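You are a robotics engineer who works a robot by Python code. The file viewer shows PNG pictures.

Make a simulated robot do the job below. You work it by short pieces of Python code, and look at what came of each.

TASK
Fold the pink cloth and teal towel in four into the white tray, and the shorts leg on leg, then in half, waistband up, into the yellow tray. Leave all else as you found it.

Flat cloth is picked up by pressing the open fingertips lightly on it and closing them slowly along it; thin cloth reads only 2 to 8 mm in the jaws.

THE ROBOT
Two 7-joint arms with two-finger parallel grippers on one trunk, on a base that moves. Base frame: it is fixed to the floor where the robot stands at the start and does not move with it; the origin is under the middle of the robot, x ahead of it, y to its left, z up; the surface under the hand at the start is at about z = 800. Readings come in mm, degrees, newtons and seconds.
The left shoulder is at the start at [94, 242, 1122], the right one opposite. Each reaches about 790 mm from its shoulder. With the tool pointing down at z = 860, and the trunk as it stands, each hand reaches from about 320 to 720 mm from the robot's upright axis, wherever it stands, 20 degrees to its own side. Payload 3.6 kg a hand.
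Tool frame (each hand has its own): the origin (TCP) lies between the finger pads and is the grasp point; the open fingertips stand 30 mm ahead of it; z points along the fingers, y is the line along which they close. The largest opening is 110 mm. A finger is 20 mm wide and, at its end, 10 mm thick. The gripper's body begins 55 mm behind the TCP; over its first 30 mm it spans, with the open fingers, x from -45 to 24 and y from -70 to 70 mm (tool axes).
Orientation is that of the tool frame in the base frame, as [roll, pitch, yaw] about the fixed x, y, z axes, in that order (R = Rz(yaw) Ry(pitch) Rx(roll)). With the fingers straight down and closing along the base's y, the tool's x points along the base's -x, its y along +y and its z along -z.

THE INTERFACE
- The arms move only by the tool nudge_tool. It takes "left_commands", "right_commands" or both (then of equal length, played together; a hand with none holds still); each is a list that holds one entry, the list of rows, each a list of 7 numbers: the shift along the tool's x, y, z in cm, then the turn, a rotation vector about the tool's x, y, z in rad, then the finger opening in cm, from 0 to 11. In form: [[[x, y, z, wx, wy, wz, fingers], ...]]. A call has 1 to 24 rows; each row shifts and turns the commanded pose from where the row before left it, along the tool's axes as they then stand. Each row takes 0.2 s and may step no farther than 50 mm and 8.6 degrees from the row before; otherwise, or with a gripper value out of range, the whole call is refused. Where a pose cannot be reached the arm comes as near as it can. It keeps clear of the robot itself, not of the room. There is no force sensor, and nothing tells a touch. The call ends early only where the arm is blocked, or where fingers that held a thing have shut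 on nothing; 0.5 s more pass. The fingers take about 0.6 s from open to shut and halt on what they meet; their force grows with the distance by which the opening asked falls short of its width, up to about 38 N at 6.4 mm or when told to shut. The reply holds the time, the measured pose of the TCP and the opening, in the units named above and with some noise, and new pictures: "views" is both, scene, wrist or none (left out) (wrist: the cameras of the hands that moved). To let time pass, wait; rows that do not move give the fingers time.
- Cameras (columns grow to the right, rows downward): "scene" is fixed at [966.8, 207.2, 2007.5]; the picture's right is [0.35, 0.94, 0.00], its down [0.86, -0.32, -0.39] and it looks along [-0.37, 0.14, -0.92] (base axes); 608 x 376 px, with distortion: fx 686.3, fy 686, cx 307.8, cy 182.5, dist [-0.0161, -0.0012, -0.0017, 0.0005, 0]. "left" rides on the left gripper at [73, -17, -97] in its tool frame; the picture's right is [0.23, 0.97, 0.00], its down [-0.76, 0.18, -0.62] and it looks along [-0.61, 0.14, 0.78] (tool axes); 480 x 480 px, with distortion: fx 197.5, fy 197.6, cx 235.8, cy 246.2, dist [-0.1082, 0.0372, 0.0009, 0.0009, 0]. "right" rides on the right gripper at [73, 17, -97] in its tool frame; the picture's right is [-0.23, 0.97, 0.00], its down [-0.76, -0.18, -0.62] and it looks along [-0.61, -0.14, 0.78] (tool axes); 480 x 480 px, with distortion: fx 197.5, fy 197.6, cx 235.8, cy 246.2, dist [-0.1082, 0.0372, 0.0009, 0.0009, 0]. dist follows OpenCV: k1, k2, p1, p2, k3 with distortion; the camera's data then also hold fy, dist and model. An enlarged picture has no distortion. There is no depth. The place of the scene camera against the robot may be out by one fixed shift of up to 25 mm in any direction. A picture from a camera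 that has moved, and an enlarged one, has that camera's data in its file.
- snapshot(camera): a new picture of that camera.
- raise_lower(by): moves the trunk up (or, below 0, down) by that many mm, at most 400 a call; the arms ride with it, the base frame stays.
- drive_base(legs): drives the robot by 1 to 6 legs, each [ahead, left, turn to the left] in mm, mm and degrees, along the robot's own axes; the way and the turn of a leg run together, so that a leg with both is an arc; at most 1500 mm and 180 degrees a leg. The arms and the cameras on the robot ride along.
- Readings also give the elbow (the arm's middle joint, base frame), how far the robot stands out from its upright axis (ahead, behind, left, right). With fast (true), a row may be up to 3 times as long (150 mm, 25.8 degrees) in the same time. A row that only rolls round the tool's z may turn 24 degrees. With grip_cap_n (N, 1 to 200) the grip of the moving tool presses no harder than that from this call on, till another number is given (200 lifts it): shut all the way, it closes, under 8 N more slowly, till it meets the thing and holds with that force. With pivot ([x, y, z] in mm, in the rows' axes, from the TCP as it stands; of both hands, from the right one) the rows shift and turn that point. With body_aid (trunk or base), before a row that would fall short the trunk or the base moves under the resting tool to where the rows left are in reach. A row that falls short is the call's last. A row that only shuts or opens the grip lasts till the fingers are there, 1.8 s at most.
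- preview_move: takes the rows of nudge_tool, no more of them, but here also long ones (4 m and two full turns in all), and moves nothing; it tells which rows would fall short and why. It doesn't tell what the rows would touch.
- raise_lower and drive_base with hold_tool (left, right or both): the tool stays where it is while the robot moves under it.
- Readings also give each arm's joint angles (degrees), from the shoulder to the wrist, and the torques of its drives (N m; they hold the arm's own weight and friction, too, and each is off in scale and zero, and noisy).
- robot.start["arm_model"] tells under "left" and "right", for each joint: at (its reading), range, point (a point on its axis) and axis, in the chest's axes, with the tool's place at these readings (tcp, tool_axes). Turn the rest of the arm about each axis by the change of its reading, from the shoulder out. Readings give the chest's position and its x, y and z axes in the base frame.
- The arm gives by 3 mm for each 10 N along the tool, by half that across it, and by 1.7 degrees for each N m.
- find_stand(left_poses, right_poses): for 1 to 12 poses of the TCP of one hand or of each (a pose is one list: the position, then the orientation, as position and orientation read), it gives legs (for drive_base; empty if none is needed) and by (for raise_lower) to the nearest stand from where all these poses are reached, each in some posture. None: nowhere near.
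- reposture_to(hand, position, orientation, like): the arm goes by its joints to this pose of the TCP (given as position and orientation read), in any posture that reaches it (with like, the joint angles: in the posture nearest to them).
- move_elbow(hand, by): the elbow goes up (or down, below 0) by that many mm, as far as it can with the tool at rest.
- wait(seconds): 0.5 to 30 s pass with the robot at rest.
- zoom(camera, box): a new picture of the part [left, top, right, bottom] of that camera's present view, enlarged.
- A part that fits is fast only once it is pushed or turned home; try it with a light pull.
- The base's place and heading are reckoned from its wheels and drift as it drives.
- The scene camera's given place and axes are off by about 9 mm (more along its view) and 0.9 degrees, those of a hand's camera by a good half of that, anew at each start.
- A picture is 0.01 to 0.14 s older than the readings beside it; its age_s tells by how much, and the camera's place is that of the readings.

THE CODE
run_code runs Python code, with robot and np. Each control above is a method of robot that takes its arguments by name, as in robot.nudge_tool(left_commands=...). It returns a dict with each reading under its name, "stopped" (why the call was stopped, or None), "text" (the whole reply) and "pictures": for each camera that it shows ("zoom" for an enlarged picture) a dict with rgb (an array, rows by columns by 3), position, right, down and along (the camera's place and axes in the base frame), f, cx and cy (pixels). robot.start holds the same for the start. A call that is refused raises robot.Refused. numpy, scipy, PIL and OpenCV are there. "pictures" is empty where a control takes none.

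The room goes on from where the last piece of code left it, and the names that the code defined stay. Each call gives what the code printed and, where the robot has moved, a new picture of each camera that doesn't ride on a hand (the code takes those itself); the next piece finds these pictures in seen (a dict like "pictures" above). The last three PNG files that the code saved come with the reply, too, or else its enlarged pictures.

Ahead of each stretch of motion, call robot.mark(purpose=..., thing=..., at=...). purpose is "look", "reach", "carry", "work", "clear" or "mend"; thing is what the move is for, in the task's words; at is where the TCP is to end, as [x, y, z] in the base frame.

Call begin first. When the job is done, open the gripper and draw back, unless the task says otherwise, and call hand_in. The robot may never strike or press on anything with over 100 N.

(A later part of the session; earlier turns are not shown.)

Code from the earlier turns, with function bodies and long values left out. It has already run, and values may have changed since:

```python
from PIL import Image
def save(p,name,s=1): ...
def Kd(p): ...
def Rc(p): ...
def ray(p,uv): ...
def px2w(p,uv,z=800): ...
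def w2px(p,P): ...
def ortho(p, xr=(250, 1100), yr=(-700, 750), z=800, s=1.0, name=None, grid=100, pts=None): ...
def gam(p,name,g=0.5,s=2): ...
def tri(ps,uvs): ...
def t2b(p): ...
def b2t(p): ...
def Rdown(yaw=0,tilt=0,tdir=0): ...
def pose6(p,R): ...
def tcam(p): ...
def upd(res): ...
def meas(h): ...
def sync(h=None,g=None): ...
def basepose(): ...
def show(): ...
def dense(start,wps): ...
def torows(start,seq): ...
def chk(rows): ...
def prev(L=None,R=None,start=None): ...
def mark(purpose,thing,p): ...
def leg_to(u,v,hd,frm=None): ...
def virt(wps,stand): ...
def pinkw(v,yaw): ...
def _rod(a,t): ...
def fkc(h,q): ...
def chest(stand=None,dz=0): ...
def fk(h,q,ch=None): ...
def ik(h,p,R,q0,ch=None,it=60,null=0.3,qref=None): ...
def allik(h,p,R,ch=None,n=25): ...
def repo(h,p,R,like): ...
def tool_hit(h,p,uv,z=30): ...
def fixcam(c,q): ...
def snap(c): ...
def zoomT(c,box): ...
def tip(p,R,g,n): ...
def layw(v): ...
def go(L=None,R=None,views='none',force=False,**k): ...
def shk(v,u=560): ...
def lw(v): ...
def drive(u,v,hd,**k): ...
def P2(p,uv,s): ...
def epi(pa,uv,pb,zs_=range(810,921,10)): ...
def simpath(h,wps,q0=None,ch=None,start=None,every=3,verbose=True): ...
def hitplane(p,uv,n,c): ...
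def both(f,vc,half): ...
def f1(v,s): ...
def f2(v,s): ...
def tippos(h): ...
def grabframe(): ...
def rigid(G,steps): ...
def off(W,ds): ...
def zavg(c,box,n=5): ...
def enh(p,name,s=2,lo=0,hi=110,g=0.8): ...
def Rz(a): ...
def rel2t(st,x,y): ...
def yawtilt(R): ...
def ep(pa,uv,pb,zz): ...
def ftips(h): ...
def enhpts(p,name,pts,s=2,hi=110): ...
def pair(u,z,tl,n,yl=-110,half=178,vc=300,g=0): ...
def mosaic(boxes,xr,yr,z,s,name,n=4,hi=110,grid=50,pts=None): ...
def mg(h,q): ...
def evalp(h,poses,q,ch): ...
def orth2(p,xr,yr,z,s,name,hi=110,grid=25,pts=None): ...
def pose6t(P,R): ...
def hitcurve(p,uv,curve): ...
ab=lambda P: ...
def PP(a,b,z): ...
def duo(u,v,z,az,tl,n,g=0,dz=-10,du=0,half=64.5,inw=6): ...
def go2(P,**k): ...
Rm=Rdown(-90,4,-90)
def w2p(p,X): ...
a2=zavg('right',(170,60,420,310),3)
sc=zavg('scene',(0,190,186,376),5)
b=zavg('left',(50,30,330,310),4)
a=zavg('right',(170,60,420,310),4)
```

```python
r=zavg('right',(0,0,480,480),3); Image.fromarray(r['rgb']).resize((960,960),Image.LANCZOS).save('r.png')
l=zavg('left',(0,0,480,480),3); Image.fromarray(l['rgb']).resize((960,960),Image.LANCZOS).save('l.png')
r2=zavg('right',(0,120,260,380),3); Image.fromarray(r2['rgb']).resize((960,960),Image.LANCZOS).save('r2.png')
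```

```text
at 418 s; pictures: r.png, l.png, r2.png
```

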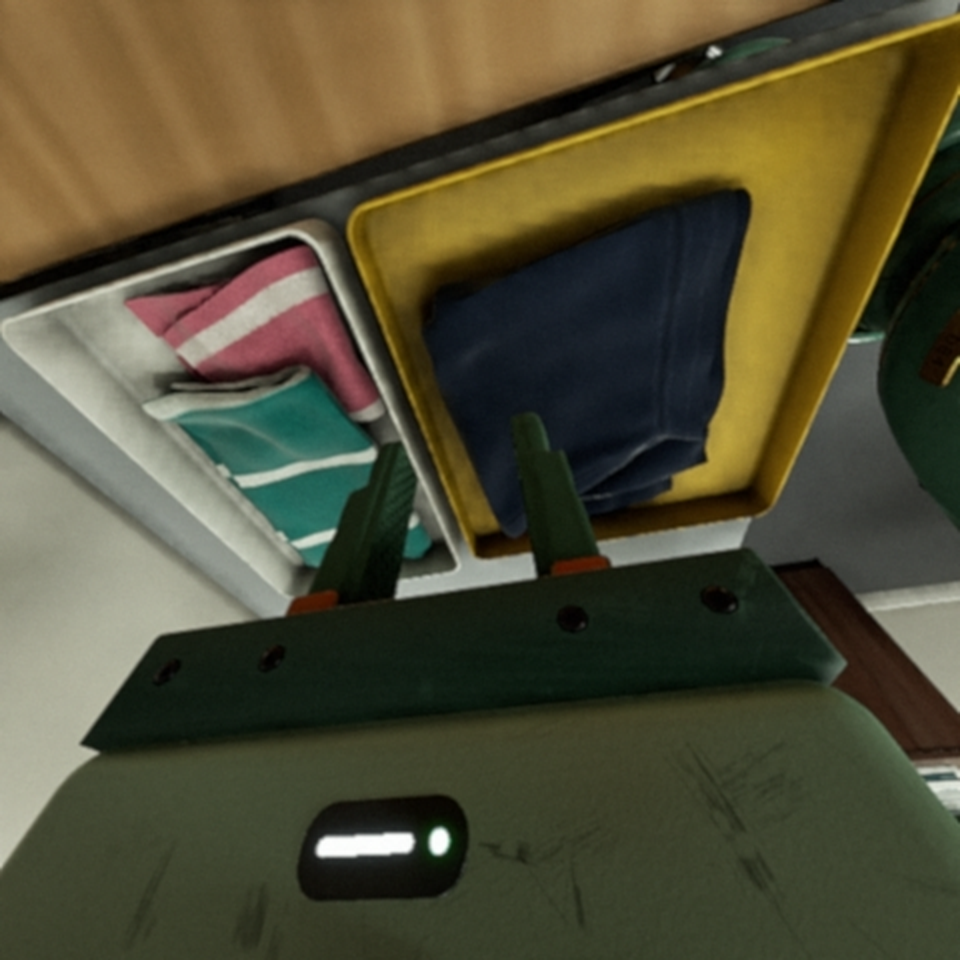

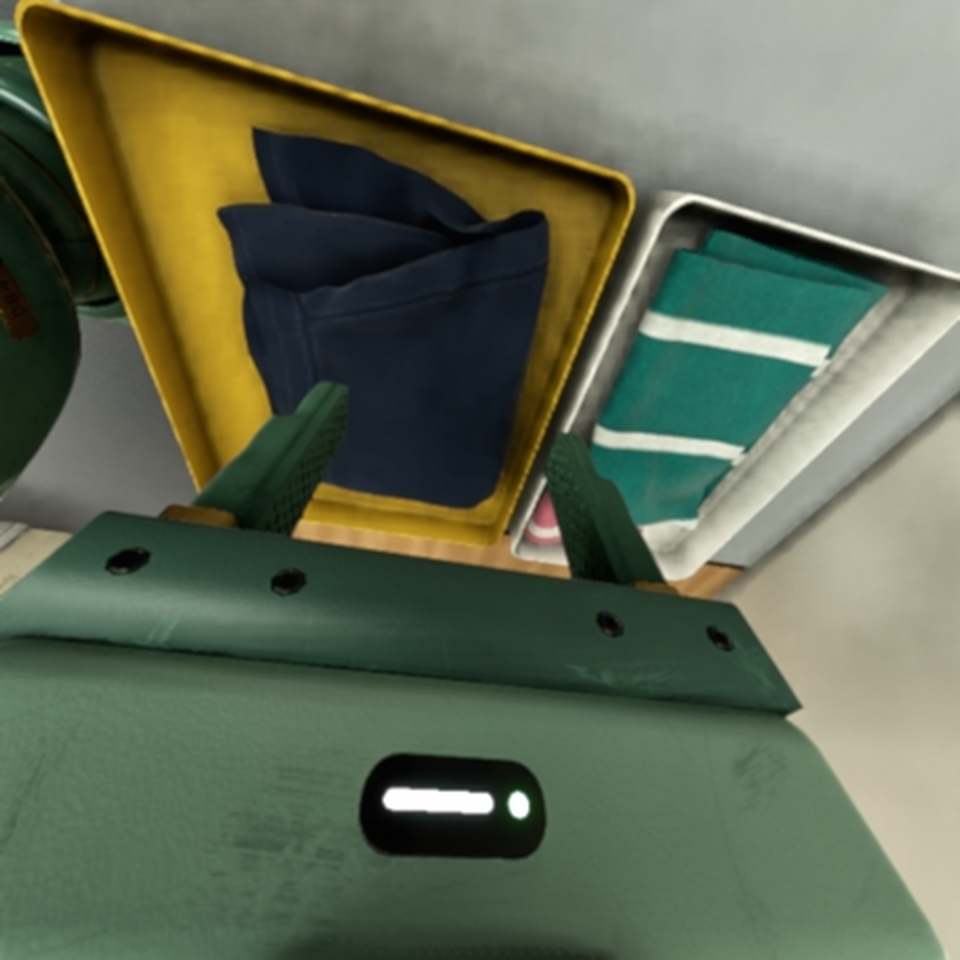

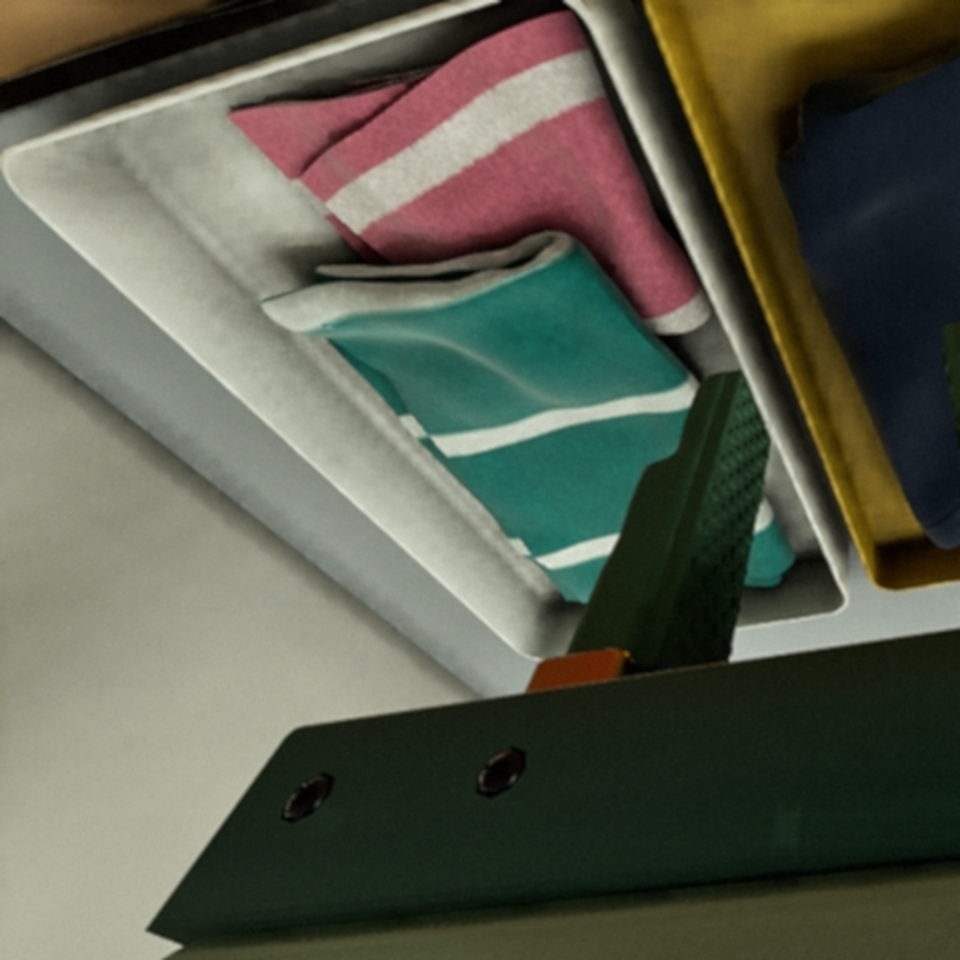

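Request:
hand_in()

```text
Handed in.
```

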